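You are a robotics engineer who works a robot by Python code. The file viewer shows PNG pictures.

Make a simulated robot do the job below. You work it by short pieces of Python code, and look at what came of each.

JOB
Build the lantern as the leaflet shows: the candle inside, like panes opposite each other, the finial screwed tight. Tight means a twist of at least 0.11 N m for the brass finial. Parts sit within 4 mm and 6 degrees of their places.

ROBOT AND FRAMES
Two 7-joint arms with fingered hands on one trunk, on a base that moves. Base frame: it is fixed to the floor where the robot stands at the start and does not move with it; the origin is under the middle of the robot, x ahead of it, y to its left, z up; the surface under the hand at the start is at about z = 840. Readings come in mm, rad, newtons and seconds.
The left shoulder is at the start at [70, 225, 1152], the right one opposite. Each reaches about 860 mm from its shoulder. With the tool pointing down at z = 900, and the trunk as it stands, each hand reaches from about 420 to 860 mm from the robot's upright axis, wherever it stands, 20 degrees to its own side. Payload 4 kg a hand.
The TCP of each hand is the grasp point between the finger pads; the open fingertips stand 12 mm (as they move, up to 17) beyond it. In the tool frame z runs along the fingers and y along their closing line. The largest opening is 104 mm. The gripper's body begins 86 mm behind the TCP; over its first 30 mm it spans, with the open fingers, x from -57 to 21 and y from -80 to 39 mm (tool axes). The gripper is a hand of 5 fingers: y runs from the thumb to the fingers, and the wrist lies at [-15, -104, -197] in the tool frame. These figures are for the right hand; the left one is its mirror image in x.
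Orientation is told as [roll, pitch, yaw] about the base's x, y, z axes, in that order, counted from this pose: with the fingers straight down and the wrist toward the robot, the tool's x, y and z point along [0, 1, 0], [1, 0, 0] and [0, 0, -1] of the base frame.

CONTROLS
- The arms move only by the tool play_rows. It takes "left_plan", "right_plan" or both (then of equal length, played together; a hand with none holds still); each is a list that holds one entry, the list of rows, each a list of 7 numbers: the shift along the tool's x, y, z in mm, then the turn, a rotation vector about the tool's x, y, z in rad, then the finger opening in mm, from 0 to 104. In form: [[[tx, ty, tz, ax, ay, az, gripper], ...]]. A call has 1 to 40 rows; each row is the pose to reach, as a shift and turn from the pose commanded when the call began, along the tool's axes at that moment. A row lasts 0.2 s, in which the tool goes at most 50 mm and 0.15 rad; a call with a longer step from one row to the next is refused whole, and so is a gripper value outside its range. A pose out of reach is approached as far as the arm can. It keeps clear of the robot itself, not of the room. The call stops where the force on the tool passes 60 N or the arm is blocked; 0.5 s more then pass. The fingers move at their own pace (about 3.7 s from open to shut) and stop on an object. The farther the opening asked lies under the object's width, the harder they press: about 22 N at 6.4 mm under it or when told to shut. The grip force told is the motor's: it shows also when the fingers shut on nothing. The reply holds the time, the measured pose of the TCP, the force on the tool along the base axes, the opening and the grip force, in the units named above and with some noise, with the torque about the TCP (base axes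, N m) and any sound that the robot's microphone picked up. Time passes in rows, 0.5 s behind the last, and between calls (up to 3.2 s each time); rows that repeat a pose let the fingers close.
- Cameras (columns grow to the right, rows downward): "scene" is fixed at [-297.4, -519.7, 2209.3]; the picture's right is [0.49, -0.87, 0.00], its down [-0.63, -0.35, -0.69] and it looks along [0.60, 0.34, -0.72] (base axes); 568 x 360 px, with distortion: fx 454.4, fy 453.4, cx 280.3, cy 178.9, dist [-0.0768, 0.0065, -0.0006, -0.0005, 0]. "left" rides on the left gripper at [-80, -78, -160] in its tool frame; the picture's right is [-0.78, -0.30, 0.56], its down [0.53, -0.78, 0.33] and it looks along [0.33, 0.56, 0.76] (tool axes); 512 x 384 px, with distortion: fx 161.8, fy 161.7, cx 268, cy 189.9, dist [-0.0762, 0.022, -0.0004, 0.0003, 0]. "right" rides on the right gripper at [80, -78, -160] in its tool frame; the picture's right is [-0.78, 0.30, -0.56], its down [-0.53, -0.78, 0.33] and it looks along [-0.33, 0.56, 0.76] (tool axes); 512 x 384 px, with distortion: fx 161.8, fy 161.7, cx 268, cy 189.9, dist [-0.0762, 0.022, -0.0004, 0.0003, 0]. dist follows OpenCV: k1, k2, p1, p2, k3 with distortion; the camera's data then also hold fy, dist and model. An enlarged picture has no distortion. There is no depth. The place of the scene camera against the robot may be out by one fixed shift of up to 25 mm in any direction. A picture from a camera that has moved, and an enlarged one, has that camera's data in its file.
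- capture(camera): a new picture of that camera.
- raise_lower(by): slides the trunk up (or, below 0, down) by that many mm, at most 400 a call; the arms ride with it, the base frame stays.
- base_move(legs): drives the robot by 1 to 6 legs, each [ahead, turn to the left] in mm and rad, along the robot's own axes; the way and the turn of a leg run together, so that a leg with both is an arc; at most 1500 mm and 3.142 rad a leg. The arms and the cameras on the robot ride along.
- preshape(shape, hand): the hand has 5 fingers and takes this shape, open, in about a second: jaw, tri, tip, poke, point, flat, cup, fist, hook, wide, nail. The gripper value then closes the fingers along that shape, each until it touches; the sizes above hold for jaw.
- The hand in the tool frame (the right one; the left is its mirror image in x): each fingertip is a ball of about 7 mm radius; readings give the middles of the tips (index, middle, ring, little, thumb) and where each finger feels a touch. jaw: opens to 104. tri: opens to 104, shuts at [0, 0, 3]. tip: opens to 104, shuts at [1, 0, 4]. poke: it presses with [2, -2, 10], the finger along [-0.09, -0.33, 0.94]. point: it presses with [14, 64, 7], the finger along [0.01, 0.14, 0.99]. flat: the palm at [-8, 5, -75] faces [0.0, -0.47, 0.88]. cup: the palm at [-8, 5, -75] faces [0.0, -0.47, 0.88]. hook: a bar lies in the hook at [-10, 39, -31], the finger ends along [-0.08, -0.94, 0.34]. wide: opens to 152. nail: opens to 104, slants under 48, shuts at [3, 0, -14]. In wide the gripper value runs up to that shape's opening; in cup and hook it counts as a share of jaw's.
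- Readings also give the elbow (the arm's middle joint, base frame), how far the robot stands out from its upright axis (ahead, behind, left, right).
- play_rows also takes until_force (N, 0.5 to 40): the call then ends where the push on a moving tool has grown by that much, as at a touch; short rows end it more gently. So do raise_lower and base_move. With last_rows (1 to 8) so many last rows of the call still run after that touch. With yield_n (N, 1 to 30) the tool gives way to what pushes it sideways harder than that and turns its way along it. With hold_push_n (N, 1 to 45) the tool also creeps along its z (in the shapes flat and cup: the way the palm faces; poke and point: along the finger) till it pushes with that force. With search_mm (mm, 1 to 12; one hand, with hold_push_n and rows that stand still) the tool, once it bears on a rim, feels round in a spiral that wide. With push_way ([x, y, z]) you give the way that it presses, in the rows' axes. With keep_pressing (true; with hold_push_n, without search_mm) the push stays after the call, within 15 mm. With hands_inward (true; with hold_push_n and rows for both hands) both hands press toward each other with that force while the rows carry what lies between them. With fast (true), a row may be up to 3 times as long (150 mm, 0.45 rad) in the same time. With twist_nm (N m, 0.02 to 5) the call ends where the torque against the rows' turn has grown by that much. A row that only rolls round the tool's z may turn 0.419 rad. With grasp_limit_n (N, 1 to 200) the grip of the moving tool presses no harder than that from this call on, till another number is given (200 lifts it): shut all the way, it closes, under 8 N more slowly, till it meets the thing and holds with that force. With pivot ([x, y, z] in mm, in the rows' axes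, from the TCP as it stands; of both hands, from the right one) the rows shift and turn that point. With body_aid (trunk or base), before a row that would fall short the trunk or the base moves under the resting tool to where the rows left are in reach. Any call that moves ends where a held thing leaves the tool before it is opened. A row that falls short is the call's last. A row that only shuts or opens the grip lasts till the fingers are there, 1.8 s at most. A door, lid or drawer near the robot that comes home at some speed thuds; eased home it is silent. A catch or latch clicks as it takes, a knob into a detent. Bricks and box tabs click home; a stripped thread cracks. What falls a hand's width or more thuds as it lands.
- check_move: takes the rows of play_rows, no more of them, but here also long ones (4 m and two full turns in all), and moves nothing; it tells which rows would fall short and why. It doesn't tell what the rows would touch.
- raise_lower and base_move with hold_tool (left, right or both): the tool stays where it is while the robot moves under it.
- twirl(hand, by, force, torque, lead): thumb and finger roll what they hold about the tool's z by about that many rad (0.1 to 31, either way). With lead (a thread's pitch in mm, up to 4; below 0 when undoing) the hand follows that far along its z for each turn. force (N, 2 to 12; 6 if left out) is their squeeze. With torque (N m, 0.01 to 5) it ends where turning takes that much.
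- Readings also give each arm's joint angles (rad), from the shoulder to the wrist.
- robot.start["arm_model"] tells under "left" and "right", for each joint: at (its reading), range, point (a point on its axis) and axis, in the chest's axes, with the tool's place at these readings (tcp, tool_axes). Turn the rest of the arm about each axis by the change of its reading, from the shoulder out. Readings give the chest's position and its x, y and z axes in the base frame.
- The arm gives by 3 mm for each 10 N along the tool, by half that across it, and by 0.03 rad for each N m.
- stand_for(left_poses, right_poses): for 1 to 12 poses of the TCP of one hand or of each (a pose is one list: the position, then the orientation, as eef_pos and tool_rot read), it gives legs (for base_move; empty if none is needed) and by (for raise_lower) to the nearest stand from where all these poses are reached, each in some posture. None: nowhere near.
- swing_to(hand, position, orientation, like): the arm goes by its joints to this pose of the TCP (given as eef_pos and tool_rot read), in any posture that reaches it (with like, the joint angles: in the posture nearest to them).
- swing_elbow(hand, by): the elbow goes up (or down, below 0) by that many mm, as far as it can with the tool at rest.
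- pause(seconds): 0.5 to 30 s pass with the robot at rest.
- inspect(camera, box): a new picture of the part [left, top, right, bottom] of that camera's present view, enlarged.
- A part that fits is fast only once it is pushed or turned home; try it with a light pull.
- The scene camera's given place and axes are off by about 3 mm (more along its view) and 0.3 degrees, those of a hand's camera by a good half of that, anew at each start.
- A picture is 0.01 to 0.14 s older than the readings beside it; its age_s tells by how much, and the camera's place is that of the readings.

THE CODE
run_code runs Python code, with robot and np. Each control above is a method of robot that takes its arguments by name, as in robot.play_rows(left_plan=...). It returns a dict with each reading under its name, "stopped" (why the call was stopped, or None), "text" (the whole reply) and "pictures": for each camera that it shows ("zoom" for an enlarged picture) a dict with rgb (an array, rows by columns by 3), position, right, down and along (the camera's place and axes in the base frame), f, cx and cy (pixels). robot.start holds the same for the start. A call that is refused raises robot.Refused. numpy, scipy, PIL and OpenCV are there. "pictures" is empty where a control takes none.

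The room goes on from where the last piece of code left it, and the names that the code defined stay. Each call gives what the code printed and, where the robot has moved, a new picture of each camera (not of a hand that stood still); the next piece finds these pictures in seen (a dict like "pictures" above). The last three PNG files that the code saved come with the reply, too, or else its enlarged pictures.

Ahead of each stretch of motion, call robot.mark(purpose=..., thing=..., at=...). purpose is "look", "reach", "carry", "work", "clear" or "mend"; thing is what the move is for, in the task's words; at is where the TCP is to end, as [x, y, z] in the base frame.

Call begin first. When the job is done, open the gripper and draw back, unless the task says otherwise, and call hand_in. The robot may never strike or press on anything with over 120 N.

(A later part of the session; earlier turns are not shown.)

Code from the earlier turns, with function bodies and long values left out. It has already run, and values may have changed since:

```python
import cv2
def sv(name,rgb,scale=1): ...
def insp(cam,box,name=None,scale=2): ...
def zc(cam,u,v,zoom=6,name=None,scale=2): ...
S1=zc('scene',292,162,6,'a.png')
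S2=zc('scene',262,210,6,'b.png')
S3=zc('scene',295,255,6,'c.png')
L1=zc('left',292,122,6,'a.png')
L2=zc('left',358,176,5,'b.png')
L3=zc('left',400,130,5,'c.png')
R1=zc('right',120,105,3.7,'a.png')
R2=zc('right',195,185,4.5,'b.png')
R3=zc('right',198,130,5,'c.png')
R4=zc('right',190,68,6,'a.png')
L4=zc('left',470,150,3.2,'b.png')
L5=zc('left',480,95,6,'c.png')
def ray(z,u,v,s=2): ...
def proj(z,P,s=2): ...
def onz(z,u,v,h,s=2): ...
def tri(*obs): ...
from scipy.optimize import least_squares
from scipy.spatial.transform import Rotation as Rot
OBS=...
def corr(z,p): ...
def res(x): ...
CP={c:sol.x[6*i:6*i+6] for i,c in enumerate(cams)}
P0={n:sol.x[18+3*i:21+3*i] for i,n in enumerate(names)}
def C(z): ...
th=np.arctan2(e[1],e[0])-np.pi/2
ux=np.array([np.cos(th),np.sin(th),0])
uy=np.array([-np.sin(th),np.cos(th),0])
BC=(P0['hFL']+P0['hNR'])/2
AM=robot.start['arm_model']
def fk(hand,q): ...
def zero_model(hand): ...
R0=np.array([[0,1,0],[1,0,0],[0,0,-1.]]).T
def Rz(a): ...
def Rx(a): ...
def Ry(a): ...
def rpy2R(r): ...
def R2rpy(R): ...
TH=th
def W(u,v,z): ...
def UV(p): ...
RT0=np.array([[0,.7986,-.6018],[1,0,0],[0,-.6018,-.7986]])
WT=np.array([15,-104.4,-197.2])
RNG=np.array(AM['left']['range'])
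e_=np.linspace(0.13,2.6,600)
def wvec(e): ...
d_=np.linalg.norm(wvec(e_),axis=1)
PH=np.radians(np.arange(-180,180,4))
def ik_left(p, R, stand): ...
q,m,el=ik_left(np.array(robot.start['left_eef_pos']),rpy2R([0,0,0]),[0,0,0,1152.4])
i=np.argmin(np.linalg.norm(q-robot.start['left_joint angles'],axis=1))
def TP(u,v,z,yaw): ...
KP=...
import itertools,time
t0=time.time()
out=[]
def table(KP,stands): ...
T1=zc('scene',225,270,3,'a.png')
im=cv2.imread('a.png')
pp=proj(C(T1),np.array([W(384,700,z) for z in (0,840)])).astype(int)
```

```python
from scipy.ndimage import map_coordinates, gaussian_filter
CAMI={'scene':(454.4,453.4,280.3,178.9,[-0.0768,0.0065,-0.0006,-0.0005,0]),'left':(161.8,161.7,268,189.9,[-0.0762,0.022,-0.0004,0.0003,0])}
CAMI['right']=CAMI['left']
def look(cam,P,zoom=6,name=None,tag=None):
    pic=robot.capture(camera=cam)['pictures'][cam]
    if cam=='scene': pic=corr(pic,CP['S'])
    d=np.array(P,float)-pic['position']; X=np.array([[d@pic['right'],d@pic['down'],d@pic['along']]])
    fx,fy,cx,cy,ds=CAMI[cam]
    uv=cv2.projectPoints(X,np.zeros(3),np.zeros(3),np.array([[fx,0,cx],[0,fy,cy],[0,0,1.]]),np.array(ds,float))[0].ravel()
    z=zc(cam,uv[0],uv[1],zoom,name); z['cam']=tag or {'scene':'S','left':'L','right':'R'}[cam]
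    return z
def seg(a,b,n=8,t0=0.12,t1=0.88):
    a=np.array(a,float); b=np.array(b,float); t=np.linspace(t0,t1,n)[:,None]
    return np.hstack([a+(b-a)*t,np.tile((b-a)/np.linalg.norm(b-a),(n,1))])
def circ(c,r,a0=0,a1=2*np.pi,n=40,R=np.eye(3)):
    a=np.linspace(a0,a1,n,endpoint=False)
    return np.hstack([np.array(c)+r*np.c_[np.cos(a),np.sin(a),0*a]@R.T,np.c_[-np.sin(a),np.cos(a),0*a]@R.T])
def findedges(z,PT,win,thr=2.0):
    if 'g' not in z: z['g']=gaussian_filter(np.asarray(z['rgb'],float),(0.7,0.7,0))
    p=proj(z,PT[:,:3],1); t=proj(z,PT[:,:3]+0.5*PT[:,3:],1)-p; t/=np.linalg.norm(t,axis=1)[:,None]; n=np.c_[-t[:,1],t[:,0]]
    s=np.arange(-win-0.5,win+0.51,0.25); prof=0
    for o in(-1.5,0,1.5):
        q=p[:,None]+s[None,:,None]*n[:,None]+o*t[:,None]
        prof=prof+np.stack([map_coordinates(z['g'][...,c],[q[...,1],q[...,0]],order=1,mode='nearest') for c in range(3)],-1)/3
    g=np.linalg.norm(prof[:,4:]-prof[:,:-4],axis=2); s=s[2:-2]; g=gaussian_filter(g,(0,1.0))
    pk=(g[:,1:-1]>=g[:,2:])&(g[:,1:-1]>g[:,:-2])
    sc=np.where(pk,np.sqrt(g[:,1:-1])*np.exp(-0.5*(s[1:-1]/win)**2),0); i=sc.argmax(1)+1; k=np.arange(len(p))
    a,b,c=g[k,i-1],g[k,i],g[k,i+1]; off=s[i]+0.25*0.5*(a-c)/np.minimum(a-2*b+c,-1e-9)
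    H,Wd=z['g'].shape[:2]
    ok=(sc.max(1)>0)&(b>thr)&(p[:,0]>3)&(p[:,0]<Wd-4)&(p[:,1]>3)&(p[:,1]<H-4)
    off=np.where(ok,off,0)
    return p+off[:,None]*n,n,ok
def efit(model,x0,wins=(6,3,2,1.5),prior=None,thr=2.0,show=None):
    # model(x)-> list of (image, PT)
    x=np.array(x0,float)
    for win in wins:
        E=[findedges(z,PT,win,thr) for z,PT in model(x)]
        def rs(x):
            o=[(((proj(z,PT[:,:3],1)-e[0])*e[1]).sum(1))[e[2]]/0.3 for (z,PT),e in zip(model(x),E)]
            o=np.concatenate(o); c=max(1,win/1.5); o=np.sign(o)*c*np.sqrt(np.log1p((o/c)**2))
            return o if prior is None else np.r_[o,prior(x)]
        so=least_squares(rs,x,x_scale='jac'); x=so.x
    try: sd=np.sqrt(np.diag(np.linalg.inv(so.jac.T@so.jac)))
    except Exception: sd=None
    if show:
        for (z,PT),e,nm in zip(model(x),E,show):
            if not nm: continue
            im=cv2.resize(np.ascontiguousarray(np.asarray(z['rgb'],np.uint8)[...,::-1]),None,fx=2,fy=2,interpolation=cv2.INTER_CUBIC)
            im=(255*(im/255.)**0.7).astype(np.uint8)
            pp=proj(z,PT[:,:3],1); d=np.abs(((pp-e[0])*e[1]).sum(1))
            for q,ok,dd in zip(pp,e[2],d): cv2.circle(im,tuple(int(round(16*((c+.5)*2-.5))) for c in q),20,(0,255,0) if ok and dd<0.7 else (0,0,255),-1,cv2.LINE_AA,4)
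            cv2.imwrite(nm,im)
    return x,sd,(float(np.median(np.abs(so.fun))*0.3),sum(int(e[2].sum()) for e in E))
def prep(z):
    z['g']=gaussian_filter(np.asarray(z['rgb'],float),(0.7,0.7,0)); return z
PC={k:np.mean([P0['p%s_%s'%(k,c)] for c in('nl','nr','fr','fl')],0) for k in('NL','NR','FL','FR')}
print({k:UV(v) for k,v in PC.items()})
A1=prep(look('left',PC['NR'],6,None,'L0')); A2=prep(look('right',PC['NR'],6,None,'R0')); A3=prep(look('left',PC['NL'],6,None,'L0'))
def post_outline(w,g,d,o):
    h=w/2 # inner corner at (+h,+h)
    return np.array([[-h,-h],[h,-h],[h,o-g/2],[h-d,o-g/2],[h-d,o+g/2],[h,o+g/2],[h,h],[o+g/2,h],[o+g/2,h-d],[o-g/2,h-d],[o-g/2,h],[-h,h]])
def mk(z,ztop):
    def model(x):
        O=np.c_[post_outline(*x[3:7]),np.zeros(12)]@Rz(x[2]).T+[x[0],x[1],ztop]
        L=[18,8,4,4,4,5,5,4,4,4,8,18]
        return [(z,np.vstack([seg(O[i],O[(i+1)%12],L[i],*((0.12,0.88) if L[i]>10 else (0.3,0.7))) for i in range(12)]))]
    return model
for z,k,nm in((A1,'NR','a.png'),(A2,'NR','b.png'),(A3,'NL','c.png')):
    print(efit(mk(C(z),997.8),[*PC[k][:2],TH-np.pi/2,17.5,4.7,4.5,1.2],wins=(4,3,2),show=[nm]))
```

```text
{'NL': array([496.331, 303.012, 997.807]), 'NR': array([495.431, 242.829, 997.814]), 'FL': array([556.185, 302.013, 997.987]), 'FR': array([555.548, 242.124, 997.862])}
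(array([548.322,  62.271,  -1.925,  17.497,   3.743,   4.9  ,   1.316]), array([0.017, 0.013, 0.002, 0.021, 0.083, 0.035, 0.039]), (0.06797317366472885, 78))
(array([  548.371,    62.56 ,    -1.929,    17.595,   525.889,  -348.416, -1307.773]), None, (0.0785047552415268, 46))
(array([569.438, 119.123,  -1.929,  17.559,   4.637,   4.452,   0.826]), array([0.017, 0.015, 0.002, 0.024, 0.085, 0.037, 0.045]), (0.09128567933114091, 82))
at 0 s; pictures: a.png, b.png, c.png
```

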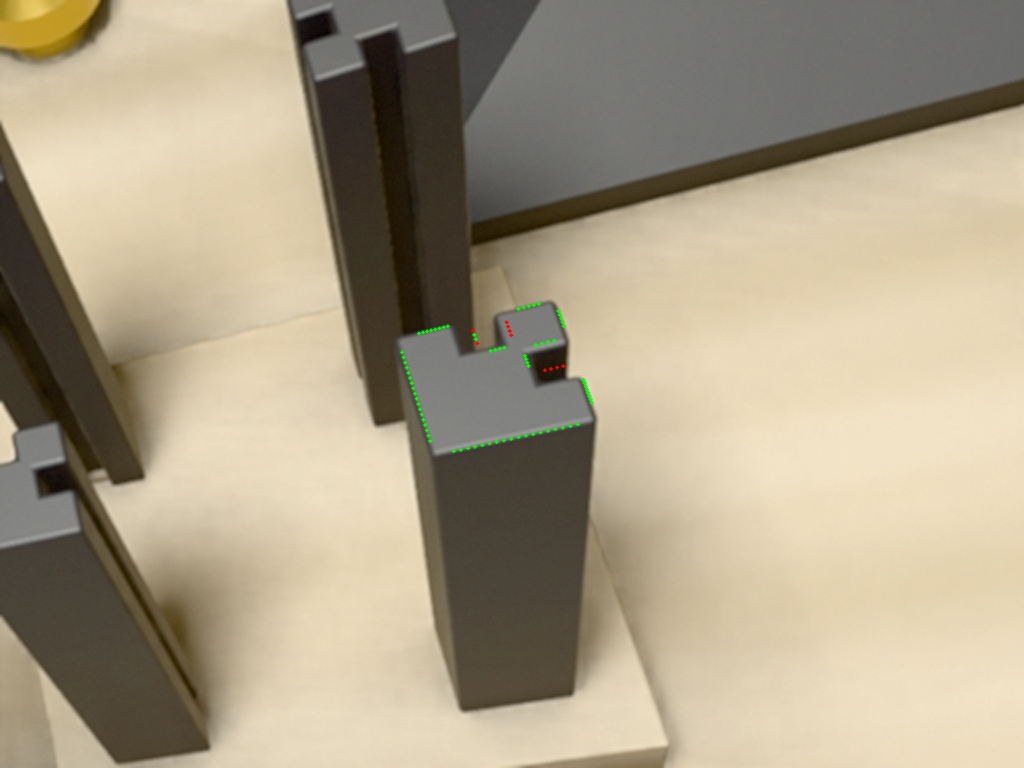

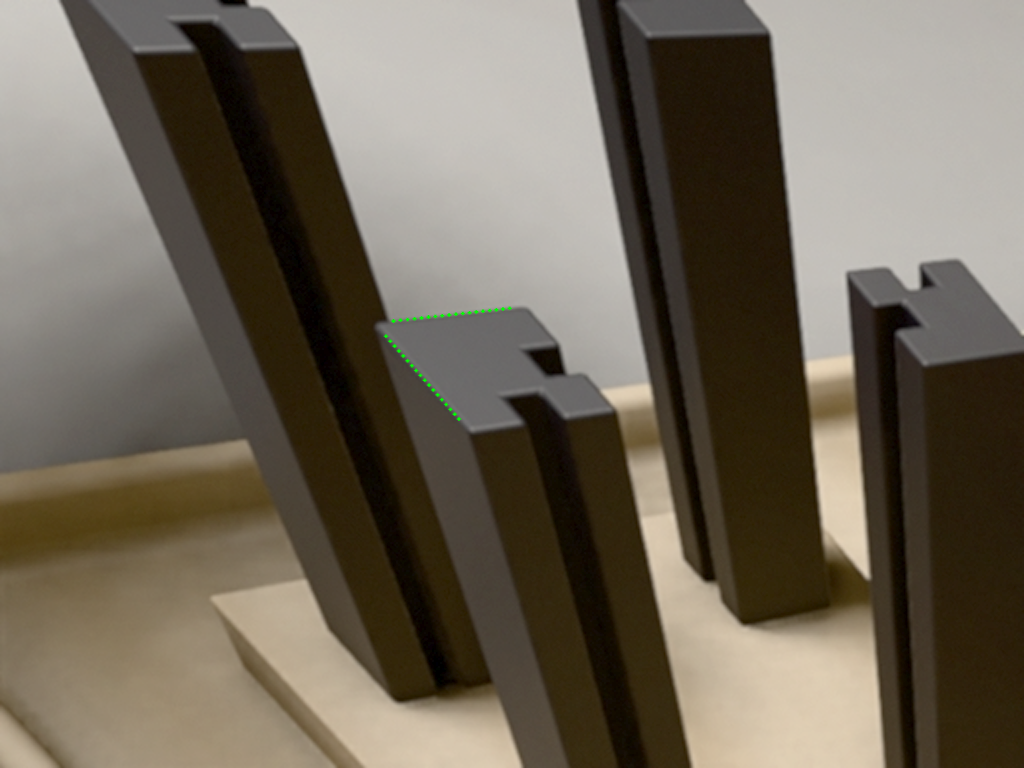

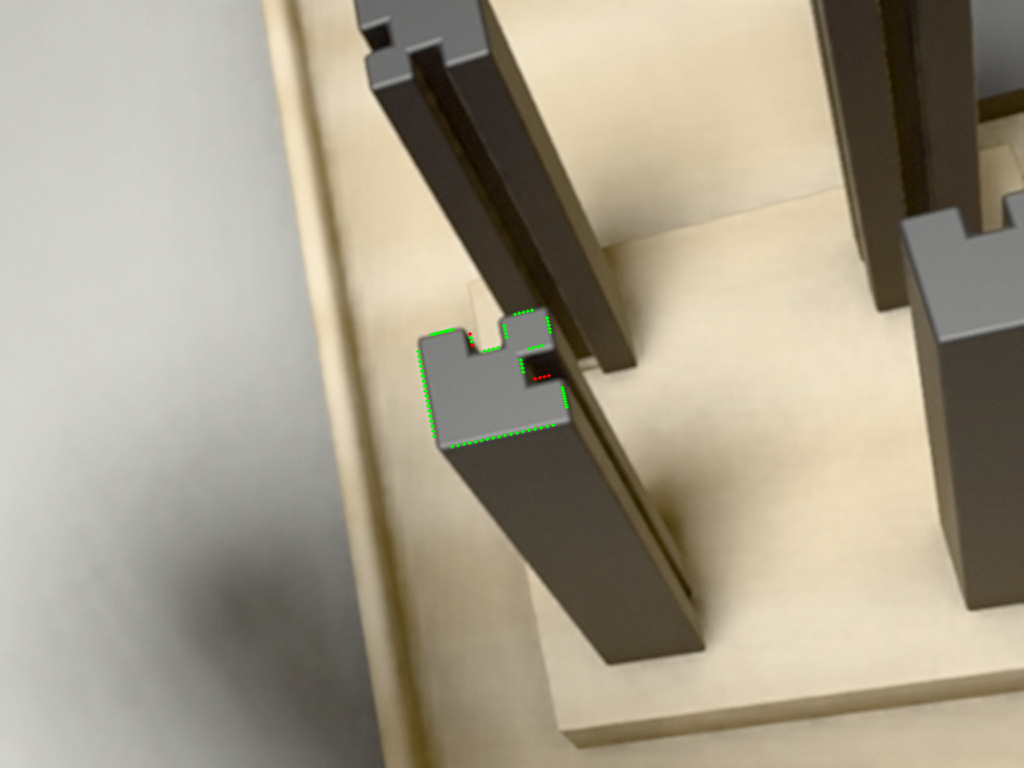

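```python
for z,k,nm in((A1,'NR',None),(A2,'NR',None),(A3,'NL',None)):
    print(efit(mk(C(z),997.8),[*PC[k][:2],-1.928,17.6,5.6,4.5,0.3],wins=(3,2,2),show=[nm])[0])
for z in (S1,S2,S3,L1,L2,L3,L4,L5,R1,R2,R3,R4): prep(z)
SQ=np.array([[-1,-1,0],[1,-1,0],[1,1,0],[-1,1,0.]]) # NR,FR,FL,NL
def base_pts(c,yaw,side=150,sp=110,hw=12.6,ri=None,ro=None,rh=6,edges=(0,1,2,3),holes=(0,1,2,3),R=None):
    R=Rz(yaw) if R is None else R; o=[]
    K=c+(SQ*side/2)@R.T
    for i in edges: o.append(seg(K[i],K[(i+1)%4],24,0.04,0.96))
    for j in holes:
        H=c+(SQ[j]*sp/2+SQ*hw/2)@R.T
        for i in range(4): o.append(seg(H[i],H[(i+1)%4],4,0.28,0.72))
    return np.vstack(o)
def m(x):
    return [(C(L1),base_pts(np.array([x[0],x[1],864.7]),x[2],x[3],x[4],x[5]))]
x,sd,q=efit(m,[*BC[:2],np.radians(-22.1),150,110,12.6],wins=(3,2,1.5)); print(x,sd,q,np.degrees(x[2]))
BYAW=x[2]; BC=np.array([x[0],x[1],864.7])
def m(x):
    o=[]
    for z in (C(L1),C(R4),C(S1)):
        d=BC-z['position']; a=np.arctan2(d[1],d[0])
        o.append((z,np.vstack([circ(BC+[0,0,x[2]],x[1],a-1.3,a+1.3,20),circ(BC+[0,0,x[2]],x[0],a+np.pi-1.1,a+np.pi+1.1,20),circ(BC,x[0],a-1.1,a+1.1,20),circ(BC,x[1],a+np.pi-1.3,a+np.pi+1.3,20)])))
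    return o
print('ring',efit(m,[21,24,6],show=['a.png']))
def m(x):
    return [(C(R2),circ(x[:3],x[3],n=50)),(C(L5),circ(x[:3],x[3],n=50))]
print('candle',efit(m,[*P0['wick'],20],show=['b.png']))
def m(x):
    o=[]
    for i in range(1):
        K=np.array([x[0],x[1],975.9])+(SQ*[x[3]/2,x[4]/2,0])@Rz(x[2]).T
        o+=[seg(K[0],K[1],2,.4,.6),seg(K[1],K[2],25),seg(K[2],K[3],2,.4,.6),seg(K[3],K[0],25)]
    return [(C(R2),np.vstack(o))]
print('pane',efit(m,[*((P0['o1L']+P0['o1R'])/2)[:2],np.radians(-20.6),3,99],wins=(3,2),show=['c.png']))
print('pane',efit(m,[*((P0['b1L']+P0['b1R'])/2)[:2],np.radians(-20.6),3,99],wins=(3,2)))
```

```text
[548.325  62.267  -1.925  17.503   5.111   4.893  -0.219]
[548.343  62.525  -1.93   17.619   4.625   4.55   -0.058]
[569.415 119.124  -1.933  17.545   4.757   4.446  -0.042]
[946.463 122.462  -0.387 150.132 110.046  12.464] [0.035 0.028 0.    0.054 0.066 0.066] (0.11266901655778484, 160) -22.148529025334884
ring (array([23.049, 25.265,  7.377]), array([0.04 , 0.036, 0.049]), (0.14979121471590595, 223))
candle (array([ 614.023, -181.161,  914.154,   21.65 ]), array([0.084, 0.062, 0.102, 0.03 ]), (0.16882216219247018, 62))
pane (array([464.359, -93.427,  -0.359,   2.668,  98.718]), array([0.028, 0.057, 0.001, 0.039, 0.12 ]), (0.1411366906746087, 54))
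pane (array([ 498.083, -106.14 ,   -0.357,    2.865,   99.041]), array([0.031, 0.06 , 0.001, 0.045, 0.127]), (0.07405520581577317, 54))
at 0 s; pictures: a.png, b.png, c.png
```

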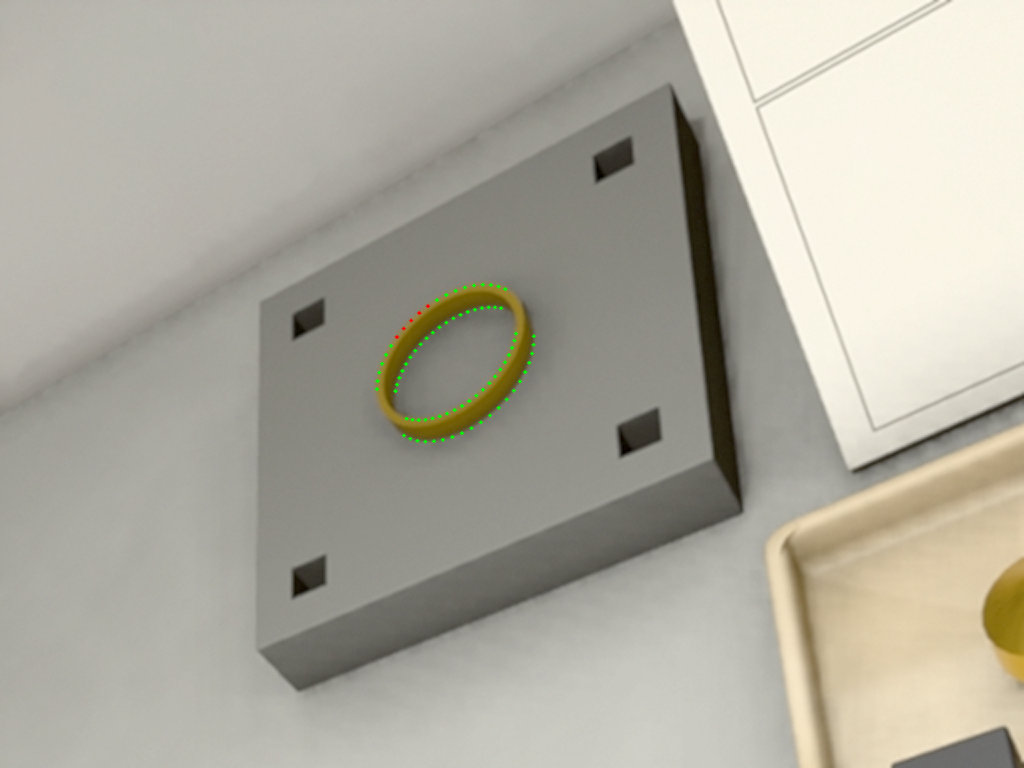

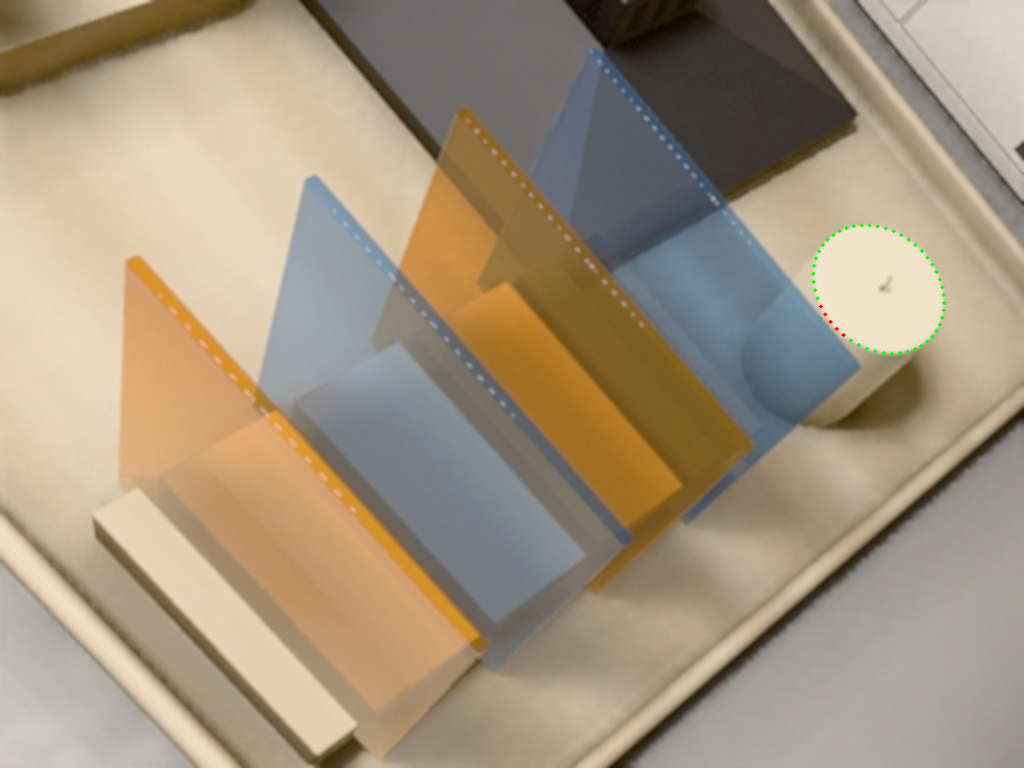

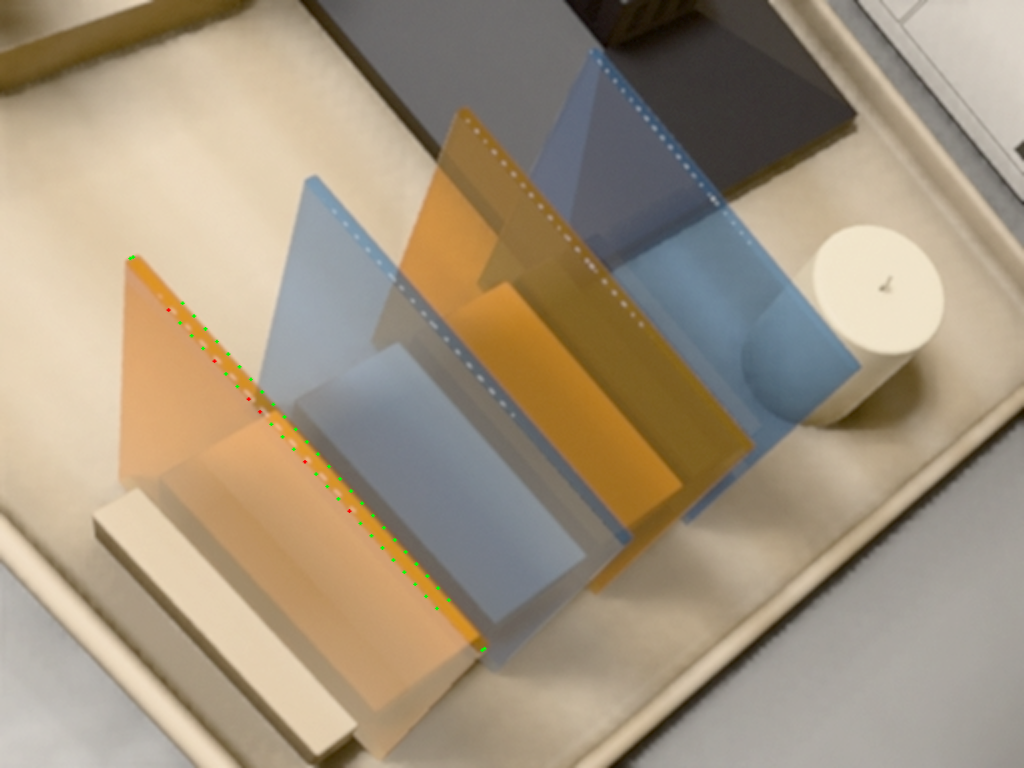

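```python
CAND=np.array([614.5,-181.6,913.])
tgt=W(75,445,0); a=np.arctan2(tgt[1],tgt[0]); d=np.linalg.norm(tgt); hd=TH+np.radians(-42)
robot.mark(purpose="reach",thing="candle",at=[614.5,-181.6,895])
r=robot.raise_lower(by=128); print(r['stopped'])
r=robot.base_move(legs=[[0,float(a)],[float(d),0],[0,float(hd-a)]]); print(tgt,hd); print(r['text']); LAST=r
```

```text
None
[220.08  393.973   0.   ] -1.0755039402757287
clock: 12.7
left_eef_pos: [653.3, 30.3, 1228.0]
left_tool_rot: [0.0, 0.001, -1.042]
left_contact_force: [0.2, -0.3, 0.2]
left_torque: [0.0, 0.03, 0.0]
left_finger_gap: 104.0
left_grip_force: 0.1
left_shape: jaw
left_fingertips: [[-5.7, 58.1, 3.0], [11.9, 59.3, 3.7], [27.4, 60.9, 0.6], [43.3, 57.4, -18.7], [-0.1, -58.8, 2.4]]
left_joint angles: [1.302, 0.707, -0.716, 1.97, 0.998, -1.925, 0.862]
left_elbow: [742.4, 324.4, 1223.5]
right_eef_pos: [255.8, -102.8, 1242.2]
right_tool_rot: [0.0, -0.001, -1.044]
right_contact_force: [0.4, -0.2, 0.8]
right_torque: [-0.01, 0.01, -0.03]
right_finger_gap: 103.5
right_grip_force: 0.0
right_shape: jaw
right_fingertips: [[5.9, 57.2, 3.2], [-11.3, 59.5, 4.3], [-27.8, 59.4, 0.6], [-42.9, 56.6, -18.4], [0.1, -59.3, 1.4]]
right_joint angles: [1.503, 0.934, -0.864, 2.238, 1.306, -1.887, 1.115]
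right_elbow: [-65.8, -93.5, 1276.5]
trunk travel left (down, up): [-773.0, 167.0]
robot x, y, heading: [207.0, 390.4, -1.044]
stands out: [609.0, 270.0, 509.0, 556.0]
chest position: [211.6, 390.2, 1278.6]
chest axes: [[0.504, -0.8637, -0.0002], [0.8637, 0.504, -0.0003], [0.0004, 0.0, 1.0]]
at 13 s; pictures: scene, right, left
```

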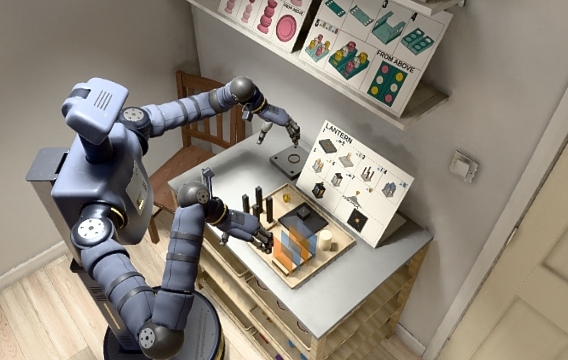

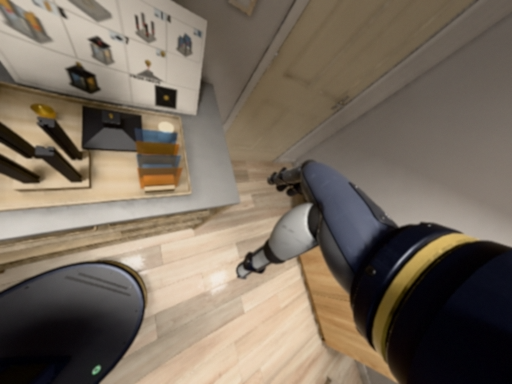

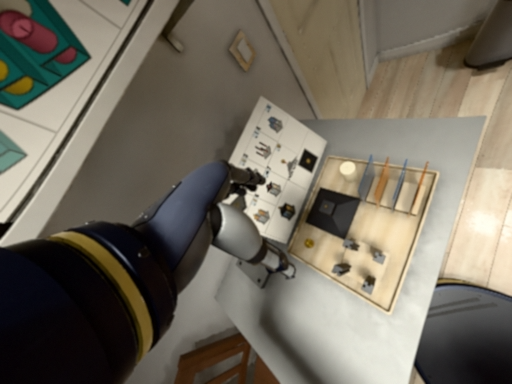

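```python
def draw(z,pts,name,gam=0.8,r=3):
    im=cv2.resize(np.ascontiguousarray(np.asarray(z['rgb'],np.uint8)[...,::-1]),None,fx=2,fy=2,interpolation=cv2.INTER_CUBIC)
    im=(255*(im/255.)**gam).astype(np.uint8)
    if pts is not None and len(pts):
        for q in proj(z,np.array(pts)[:,:3]):
            if np.all(np.abs(q)<3000): cv2.circle(im,tuple(int(round(16*c)) for c in q),int(16*r),(0,0,255),1 if r>2 else -1,cv2.LINE_AA,4)
    cv2.imwrite(name,im)
B1=prep(look('left',W(600,100,900),3.6,None,'L1')); draw(B1,list(P0.values()),'a.png')
B2=prep(look('left',W(600,290,920),4,None,'L1')); draw(B2,list(P0.values()),'b.png')
S4=prep(look('scene',W(630,110,890),6)); draw(C(S4),list(P0.values()),'c.png')
```

```text
at 13 s; pictures: a.png, b.png, c.png
```

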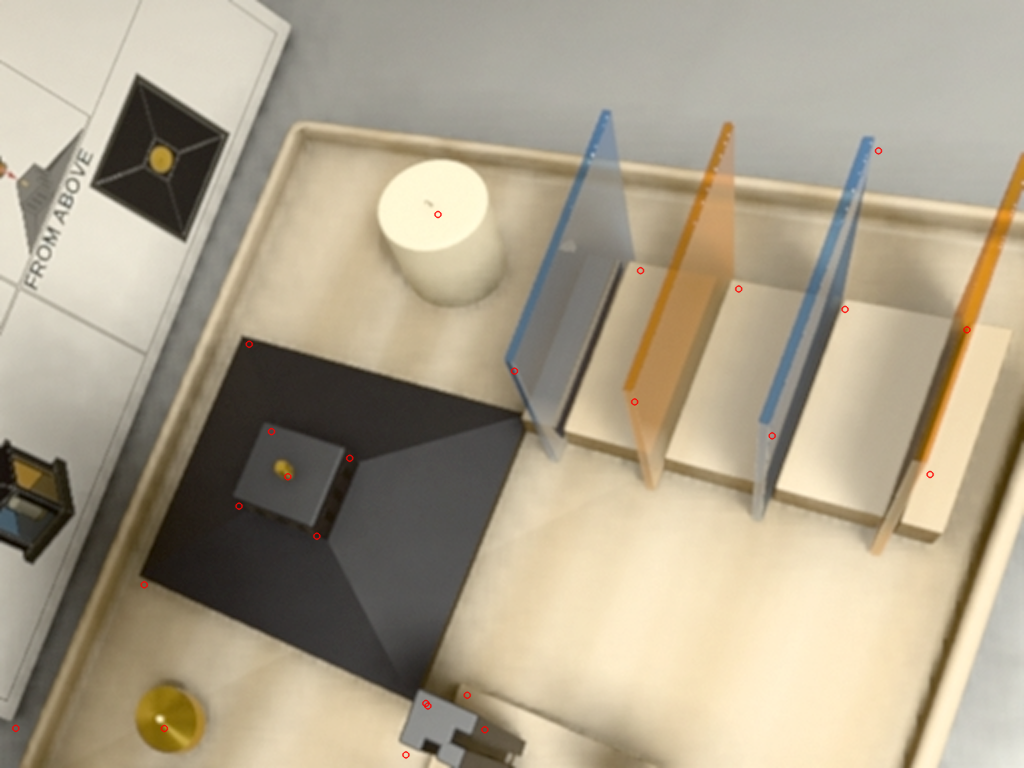

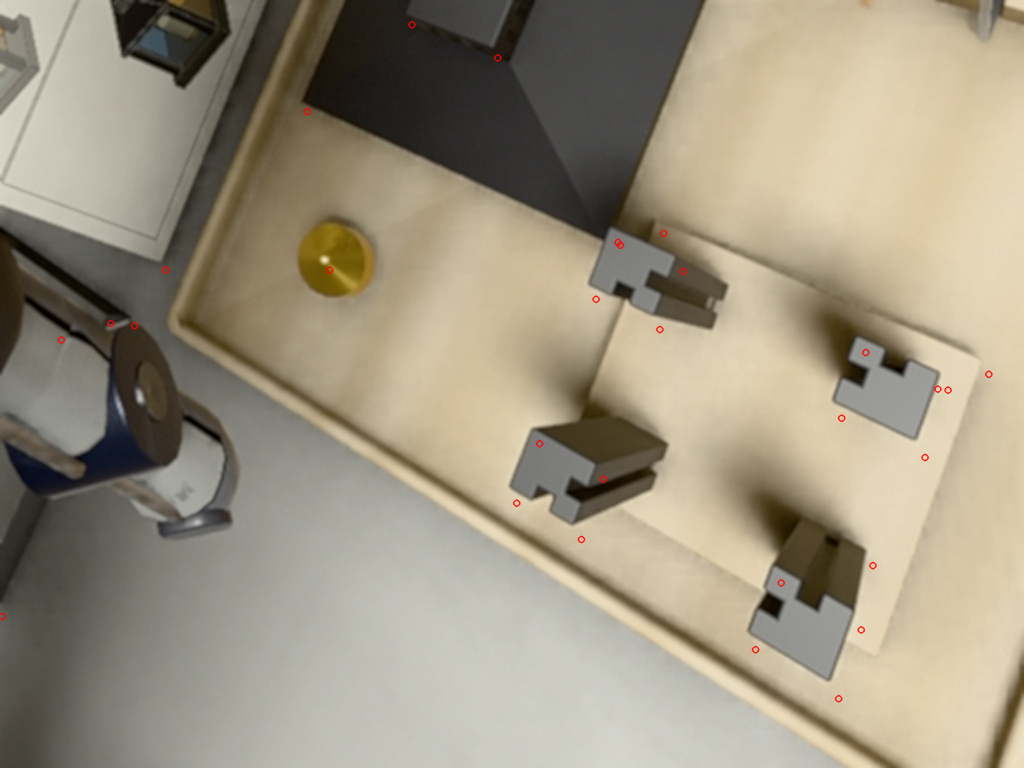

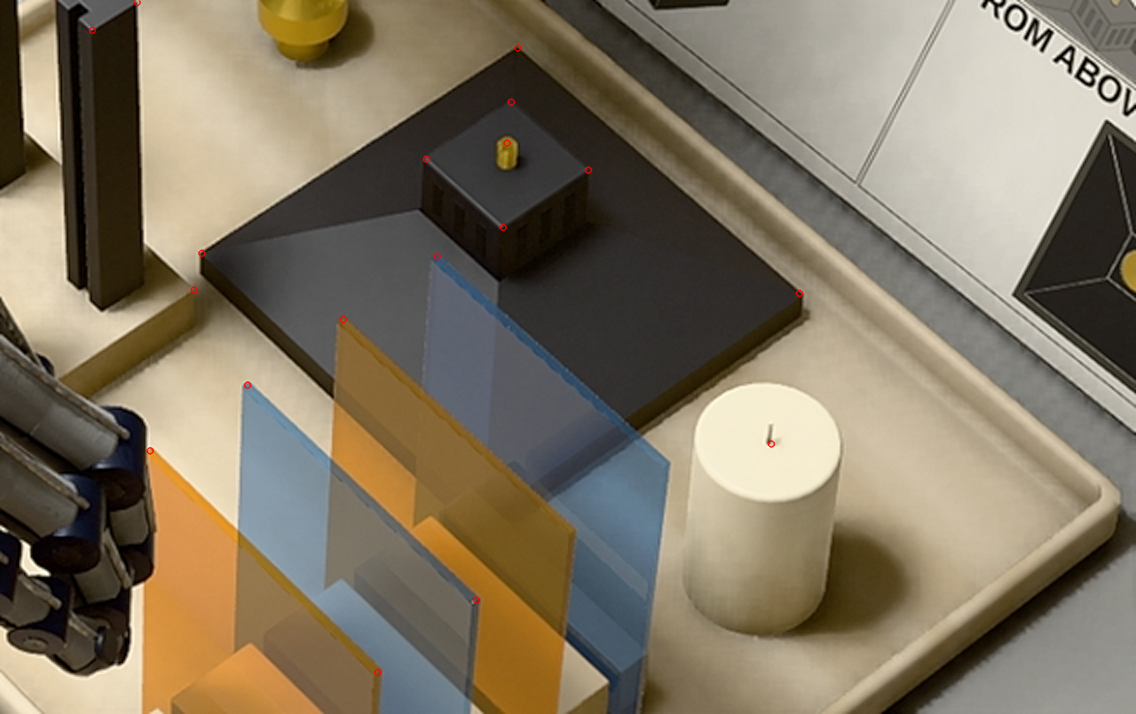

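```python
B3=prep(look('right',W(580,90,900),4,None,'R1')); draw(B3,list(P0.values()),'a.png')
B4=prep(look('right',W(540,270,950),4,None,'R1')); draw(B4,list(P0.values()),'b.png')
for i in range(3):
    r=robot.capture(camera='left'); print(r.keys(), r['pictures']['left']['position'])
```

```text
dict_keys(['stopped', 'text', 'taken', 'pictures']) [ 545.9   57.5 1387.4]
dict_keys(['stopped', 'text', 'taken', 'pictures']) [ 545.9   57.5 1387.4]
dict_keys(['stopped', 'text', 'taken', 'pictures']) [ 545.9   57.5 1387.4]
at 13 s; pictures: a.png, b.png
```

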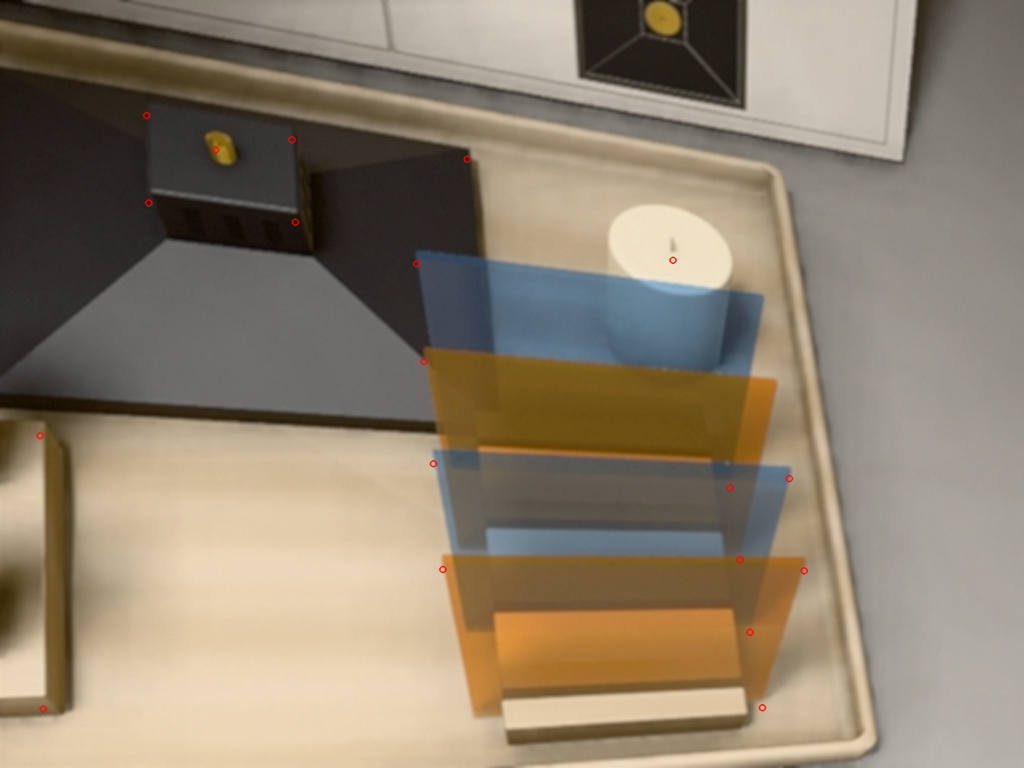

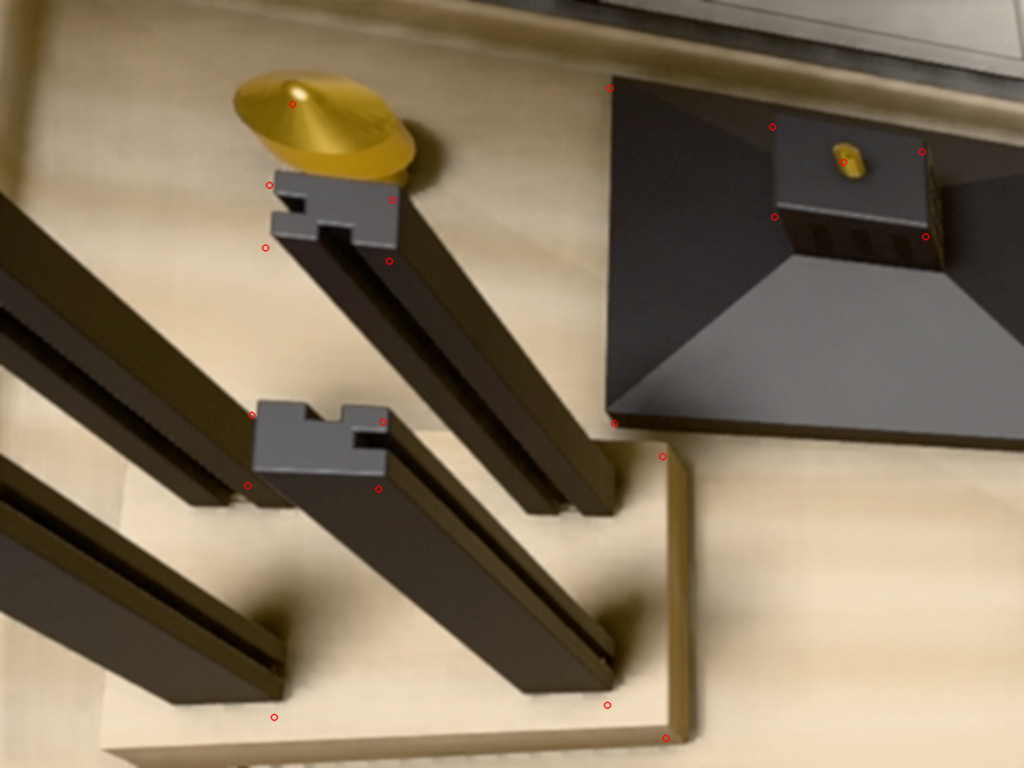

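```python
ADD={
'wick':[(B1,433,206),(S4,770,443),(B3,674,251)],
'roofFR':[(B1,242,336),(S4,802,295),(B3,471,149)],
'roofFL':[(B1,139,575),(S4,518,48),(B4,613,75)],
'roofNL':[(B4,607,411)],
'capFR':[(B1,265,421),(S4,589,170)],'capNR':[(B1,345,448),(S4,503,227),(B3,299,210)],'capNL':[(B1,311,527),(S4,425,159),(B3,151,191)],'capFL':[(B1,233,496),(S4,511,102)],
'stud':[(B1,281,466),(S4,507,142),(B3,218,139)],
'fin':[(B2,325,259),(B4,298,90)],
'b2L':[(B1,509,360),(S4,432,258),(B3,418,251)],'o2L':[(B1,630,389),(S4,340,320),(B3,425,349)],'b1L':[(B1,765,422),(B3,433,451)],'o1L':[(B1,923,460),(B3,443,556)],
'b2R':[(B1,606,111),(S4,668,461),(B3,764,296),(R2,857,370)],'o2R':[(B1,728,123),(S4,574,529),(B3,777,380),(R2,749,450)],'b1R':[(B1,869,137),(B3,791,468)],'o1R':[(B3,805,559)],
'pFR_fr':[(B2,610,226),(B4,403,183)],'pFR_nr':[(B2,676,253),(B4,397,248)],'pFR_nl':[(B2,653,315),(B4,272,235)],'pFR_fl':[(B2,588,285),(B4,276,171)],
'pFL_fr':[(B2,532,428)],'pFL_nr':[(B2,596,464)],'pFL_nl':[(B2,573,525)],'pFL_fl':[(B2,509,487)],
'pNR_fr':[(B2,856,335),(B4,390,407)],'pNR_nr':[(B2,940,371),(B4,386,476)],'pNR_nl':[(B2,916,440),(B4,252,471)],'pNR_fl':[(B2,832,402),(B4,257,401)],
'pNL_fr':[(B2,772,564)],'pNL_nr':[(B2,854,610)],'pNL_nl':[(B2,830,681)],'pNL_fl':[(B2,748,632)],
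'pNR_nr_b':[(B4,613,690)],'pNL_nr_b':[(B4,283,701)],
'rack_nr':[(B2,979,359),(B4,670,725)],'rack_fr':[(B2,655,219),(B4,666,443)],
'leafBL':[(B2,160,260)],
}
for k,v in ADD.items(): OBS.setdefault(k,[]).extend(v)
def mcorr(z,p):
    A=np.array([z['right'],z['down'],z['along']]).T
    return corr(z,np.r_[A@p[:3],A@p[3:]])
def ocorr(z,o):
    c=np.array([210,390,0.]); R=Rz(o[2]); q=corr(z,np.r_[0,0,0,0,0,o[2]]); q['position']=R@(np.array(z['position'])-c)+c+[o[0],o[1],0]; return q
def bundle(odo=10,views=('L0','R0','L1','R1')):
    names=list(OBS); nv=len(views); n0=21+6*nv
    def cams(x):
        cache={}
        def f(z):
            if id(z) not in cache:
                if z['cam']=='S': q=corr(z,x[:6])
                else:
                    q=mcorr(z,x[6:12] if z['cam'][0]=='L' else x[12:18]); i=views.index(z['cam'])
                    q=corr(q,x[21+6*i:27+6*i])
                    if z['cam'][1:]=='0': q=ocorr(q,x[18:21])
                cache[id(z)]=q
            return cache[id(z)]
        return f
    def res(x):
        f=cams(x); out=[]; P={n:x[n0+3*i:n0+3+3*i] for i,n in enumerate(names)}
        for n in names:
            for z,u,v in OBS[n]: out+=list((proj(f(z),P[n])-[u,v])/1.2)
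        out+=list(x[:3]/12)+list(x[3:6]/0.005)
        for k in(6,12): out+=list(x[k:k+3]/1.7)+list(x[k+3:k+6]/0.003)
        out+=list(x[18:20]/odo)+[x[20]/(odo/500)]
        for i in range(nv): out+=list(x[21+6*i:24+6*i]/0.3)+list(x[24+6*i:27+6*i]/0.0007)
        for grp in (['hNL','hFL','hNR','bNR','bNL','bFL'],[n for n in names if n[0]=='p' and not n.endswith('_b')],['o1L','o1R','b1L','b1R','o2L','b2L','o2R','b2R']):
            m=np.mean([P[n][2] for n in grp]); out+=[(P[n][2]-m)/0.4 for n in grp]
        return np.array(out)
    x0=np.concatenate([np.zeros(n0)]+[tri(*OBS[n])[0] for n in names])
    so=least_squares(res,x0,loss='soft_l1',x_scale='jac'); x=so.x
    sd=np.sqrt(np.diag(np.linalg.inv(so.jac.T@so.jac)))
    k=np.array([1,1,1,1000,1000,1000])
    print('cost',so.cost,'S',x[:6]*k,'\nL',x[6:12]*k,sd[6:12]*k,'\nR',x[12:18]*k,'odo',x[18:21]*[1,1,1000])
    for i in range(nv): print(views[i],x[21+6*i:27+6*i]*k)
    return x,{n:x[n0+3*i:n0+3+3*i] for i,n in enumerate(names)},cams(x)
xa,Pa,fa=bundle(0.01); xb,Pb,fb=bundle(10)
for n in ('hNL','hNR','bNRb','wick','fin','stud','pNR_nr','o1L','b2R'): print(n,P0.get(n),Pa[n],Pb[n])
```

```text
cost 81.14123605299157 S [-5.974 -5.832 -9.154  5.564  0.545  0.381] 
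L [ 1.708  1.022  0.199 -1.876  3.498  1.682] [1.045 0.793 1.208 1.875 1.627 2.257] 
R [ 2.336  0.539 -1.016 -4.937  0.651 -6.502] odo [ 0. -0. -0.]
L0 [ 0.139 -0.199 -0.014  0.093 -0.207 -0.497]
R0 [-0.111  0.111  0.056 -0.52   0.216  0.561]
L1 [ 0.055  0.298 -0.021  0.267  0.31   0.406]
R1 [-0.075 -0.167 -0.015  0.077 -0.286 -0.513]
cost 80.44943270265634 S [-5.184 -6.183 -8.976  5.629  0.32   0.179] 
L [ 0.544  1.184  1.102 -1.688  3.237  1.586] [1.385 1.691 1.593 1.86  1.627 2.235] 
R [ 1.592 -0.596 -0.936 -4.712  0.659 -6.343] odo [ 0.927 -1.375 -0.435]
L0 [ 0.116 -0.151 -0.027  0.095 -0.165 -0.35 ]
R0 [-0.115  0.149  0.052 -0.555  0.222  0.781]
L1 [ 0.069  0.222 -0.014  0.218  0.283  0.279]
R1 [-0.067 -0.213 -0.006  0.08  -0.31  -0.705]
hNL [916.047 194.05  864.725] [915.734 192.931 862.586] [917.527 192.747 862.474]
hNR [874.718  92.088 864.613] [874.47   90.733 862.57 ] [876.213  90.514 862.451]
bNRb [849.945  81.29  839.559] [849.417  79.809 837.692] [851.177  79.6   837.532]
wick [ 615.528 -182.486  911.183] [ 614.412 -184.282  910.687] [ 616.019 -184.565  910.441]
fin [738.378  45.097 880.306] [737.469  43.445 878.944] [739.162  43.24  878.766]
stud [674.909 -62.951 919.311] [674.194 -64.782 918.171] [675.847 -65.02  917.967]
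pNR_nr [537.234  57.311 997.83 ] [536.125  55.747 996.891] [537.715  55.589 996.716]
o1L [481.597 -47.617 975.912] [480.455 -49.356 975.461] [482.008 -49.549 975.233]
b2R None [ 547.843 -179.238  975.303] [ 549.423 -179.509  975.078]
at 13 s; pictures: none, as the robot has not moved
```

```python
P0=Pa; CP['S']=xa[:6]; ML=xa[6:12].copy(); MR=xa[12:18].copy()
def C(z):
    c=z['cam'][0]
    return corr(z,CP['S']) if c=='S' else mcorr(z,ML if c=='L' else MR)
BC=(P0['hFL']+P0['hNR'])/2
def m(x): return [(C(z),circ(x[:3],x[3],n=50)) for z in (R2,B1,S4)]
x,sd,q=efit(m,[*P0['wick'],21.7]); print('candle',x,q); CAND=x[:3]
from scipy.spatial.transform import Slerp
from scipy.ndimage import gaussian_filter1d
CMD={h:[np.array(LAST[h+'_eef_pos'],float),rpy2R([0,0,-1.0427]),104.] for h in('left','right')}
LOG=[]
def path(hand,wps,vmax=42,wmax=0.12,blend=25,acc=14,n=None):
    p0,R0_,g0=CMD[hand]; P=[p0]; Rs=[R0_]; G=[g0]
    for w in wps:
        P.append(np.array(w[0],float)); Rs.append(Rs[-1] if len(w)<2 or w[1] is None else w[1]); G.append(G[-1] if len(w)<3 else w[2])
    P=np.array(P); RR=Rot.from_matrix(np.array(Rs))
    L=np.maximum(np.maximum(np.linalg.norm(np.diff(P,axis=0),axis=1),(RR[:-1].inv()*RR[1:]).magnitude()*vmax/wmax),1e-3)
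    S=np.r_[0,np.cumsum(L)]; N=max(int(S[-1]*2),20); s=np.linspace(0,S[-1],N); s[-1]=S[-1]
    X=np.c_[np.array([np.interp(s,S,P[:,i]) for i in range(3)]).T,(RR[0].inv()*Slerp(S,RR)(s)).as_rotvec(),np.interp(s,S,G)]
    k=min(int(blend/(s[1]-s[0])),N-2)
    if k>1 and len(wps)>1:
        E=np.vstack([2*X[0]-X[k:0:-1],X,2*X[-1]-X[-2:-k-2:-1]]); ker=np.hanning(2*k+1); ker/=ker.sum()
        X=np.array([np.convolve(E[:,i],ker,'valid') for i in range(7)]).T
    D=S[-1]; v=min(vmax,np.sqrt(D*acc)); ta=v/acc; T=D/v+ta
    nn=n or max(int(np.ceil(T)),1); t=np.arange(1,nn+1)*T/nn
    ss=np.where(t<ta,.5*acc*t**2,np.where(t<T-ta,v*(t-ta/2),D-.5*acc*(T-t)**2))
    Y=np.array([np.interp(ss,s,X[:,i]) for i in range(7)]).T
    rows=np.c_[(Y[:,:3]-p0)@R0_,Y[:,3:6],np.clip(Y[:,6],0,104)]
    return rows,[P[-1],Rs[-1],G[-1]]
def brief(r,h='left'):
    rp=np.degrees(R2rpy(Rz(-TH)@rpy2R(r[h+'_tool_rot'])))
    print('t',r['clock'],'stop',r['stopped'],'| uvz',UV(np.array(r[h+'_eef_pos'])).round(1),'cmd',UV(CMD[h][0]).round(1),'rpy',rp.round(2),'F',r[h+'_contact_force'],'T',r[h+'_torque'],'gap',r[h+'_finger_gap'],'grip',r[h+'_grip_force'])
    print('   q',r[h+'_joint angles'],'elb',UV(np.array(r[h+'_elbow'])).round(0),'tips',r[h+'_fingertips'])
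    for k in r:
        if k not in robot.start: print('   +',k,r[k])
def after(r):
    global LAST
    LAST=r; c=robot.capture(camera='left')['pictures']['left']
    LOG.append((np.array(r['left_eef_pos']),rpy2R(r['left_tool_rot']),np.array(c['position']),np.array([c['right'],c['down'],c['along']]).T,CMD['left'][0].copy(),CMD['left'][1].copy()))
    brief(r); return r
def go(wps,check=False,hold=0,pk={},**kw):
    rows,end=path('left',wps,**pk); rows=np.vstack([rows]+[rows[-1:]]*hold)
    if check: print(len(rows),robot.check_move(left_plan=[rows.tolist()])['text']); return
    r=robot.play_rows(left_plan=[rows.tolist()],**kw); CMD['left']=end
    return after(r)
def YR(yaw): return rpy2R([0,0,TH+np.radians(yaw)])
Z=np.array([0,0,1.])
r=robot.preshape(shape='tri',hand='left'); after(r)
go([(CAND+Z*110,YR(-85),76),(CAND+Z*40,None,72)],check=True)
rows,end=path('right',[(W(130,-120,1170),YR(-40))]); print(len(rows),robot.check_move(right_plan=[rows.tolist()])['text'])
z=look('scene',CMD['left'][0]+Z*40,6,'a.png'); z=look('left',CMD['left'][0]+Z*15,2.5,'b.png')
```

```text
candle [ 614.361 -183.578  911.497   21.729] (0.26654774944360865, 146)
t 13.6 stop None | uvz [ 605.1  248.3 1228.1] cmd [ 605.2  247.9 1228. ] rpy [ -0.     0.06 -40.08] F [0.1, 0.6, 0.2] T [-0.02, 0.0, -0.02] gap 102.4 grip 0.0
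   q [1.3, 0.707, -0.716, 1.97, 0.998, -1.925, 0.862] elb [ 593.  559. 1224.] tips [[-8.4, 58.4, 2.9], [8.5, 58.9, 4.1], [25.5, -6.8, -52.6], [35.9, -9.1, -57.5], [0.3, -60.0, 2.2]]
12 every row is in reach
left fingertips at the last pose, as now bent (base frame): [[592.0, -238.0, 948.0], [608.0, -243.0, 947.0], [641.0, -183.0, 1004.0], [652.0, -184.0, 1008.0], [630.0, -125.0, 949.0]]
8 every row is in reach
right fingertips at the last pose, as now bent (base frame): [[116.0, -202.0, 1166.0], [102.0, -212.0, 1165.0], [87.0, -220.0, 1169.0], [73.0, -226.0, 1188.0], [52.0, -104.0, 1168.0]]
at 14 s; pictures: scene, a.png, b.png
```

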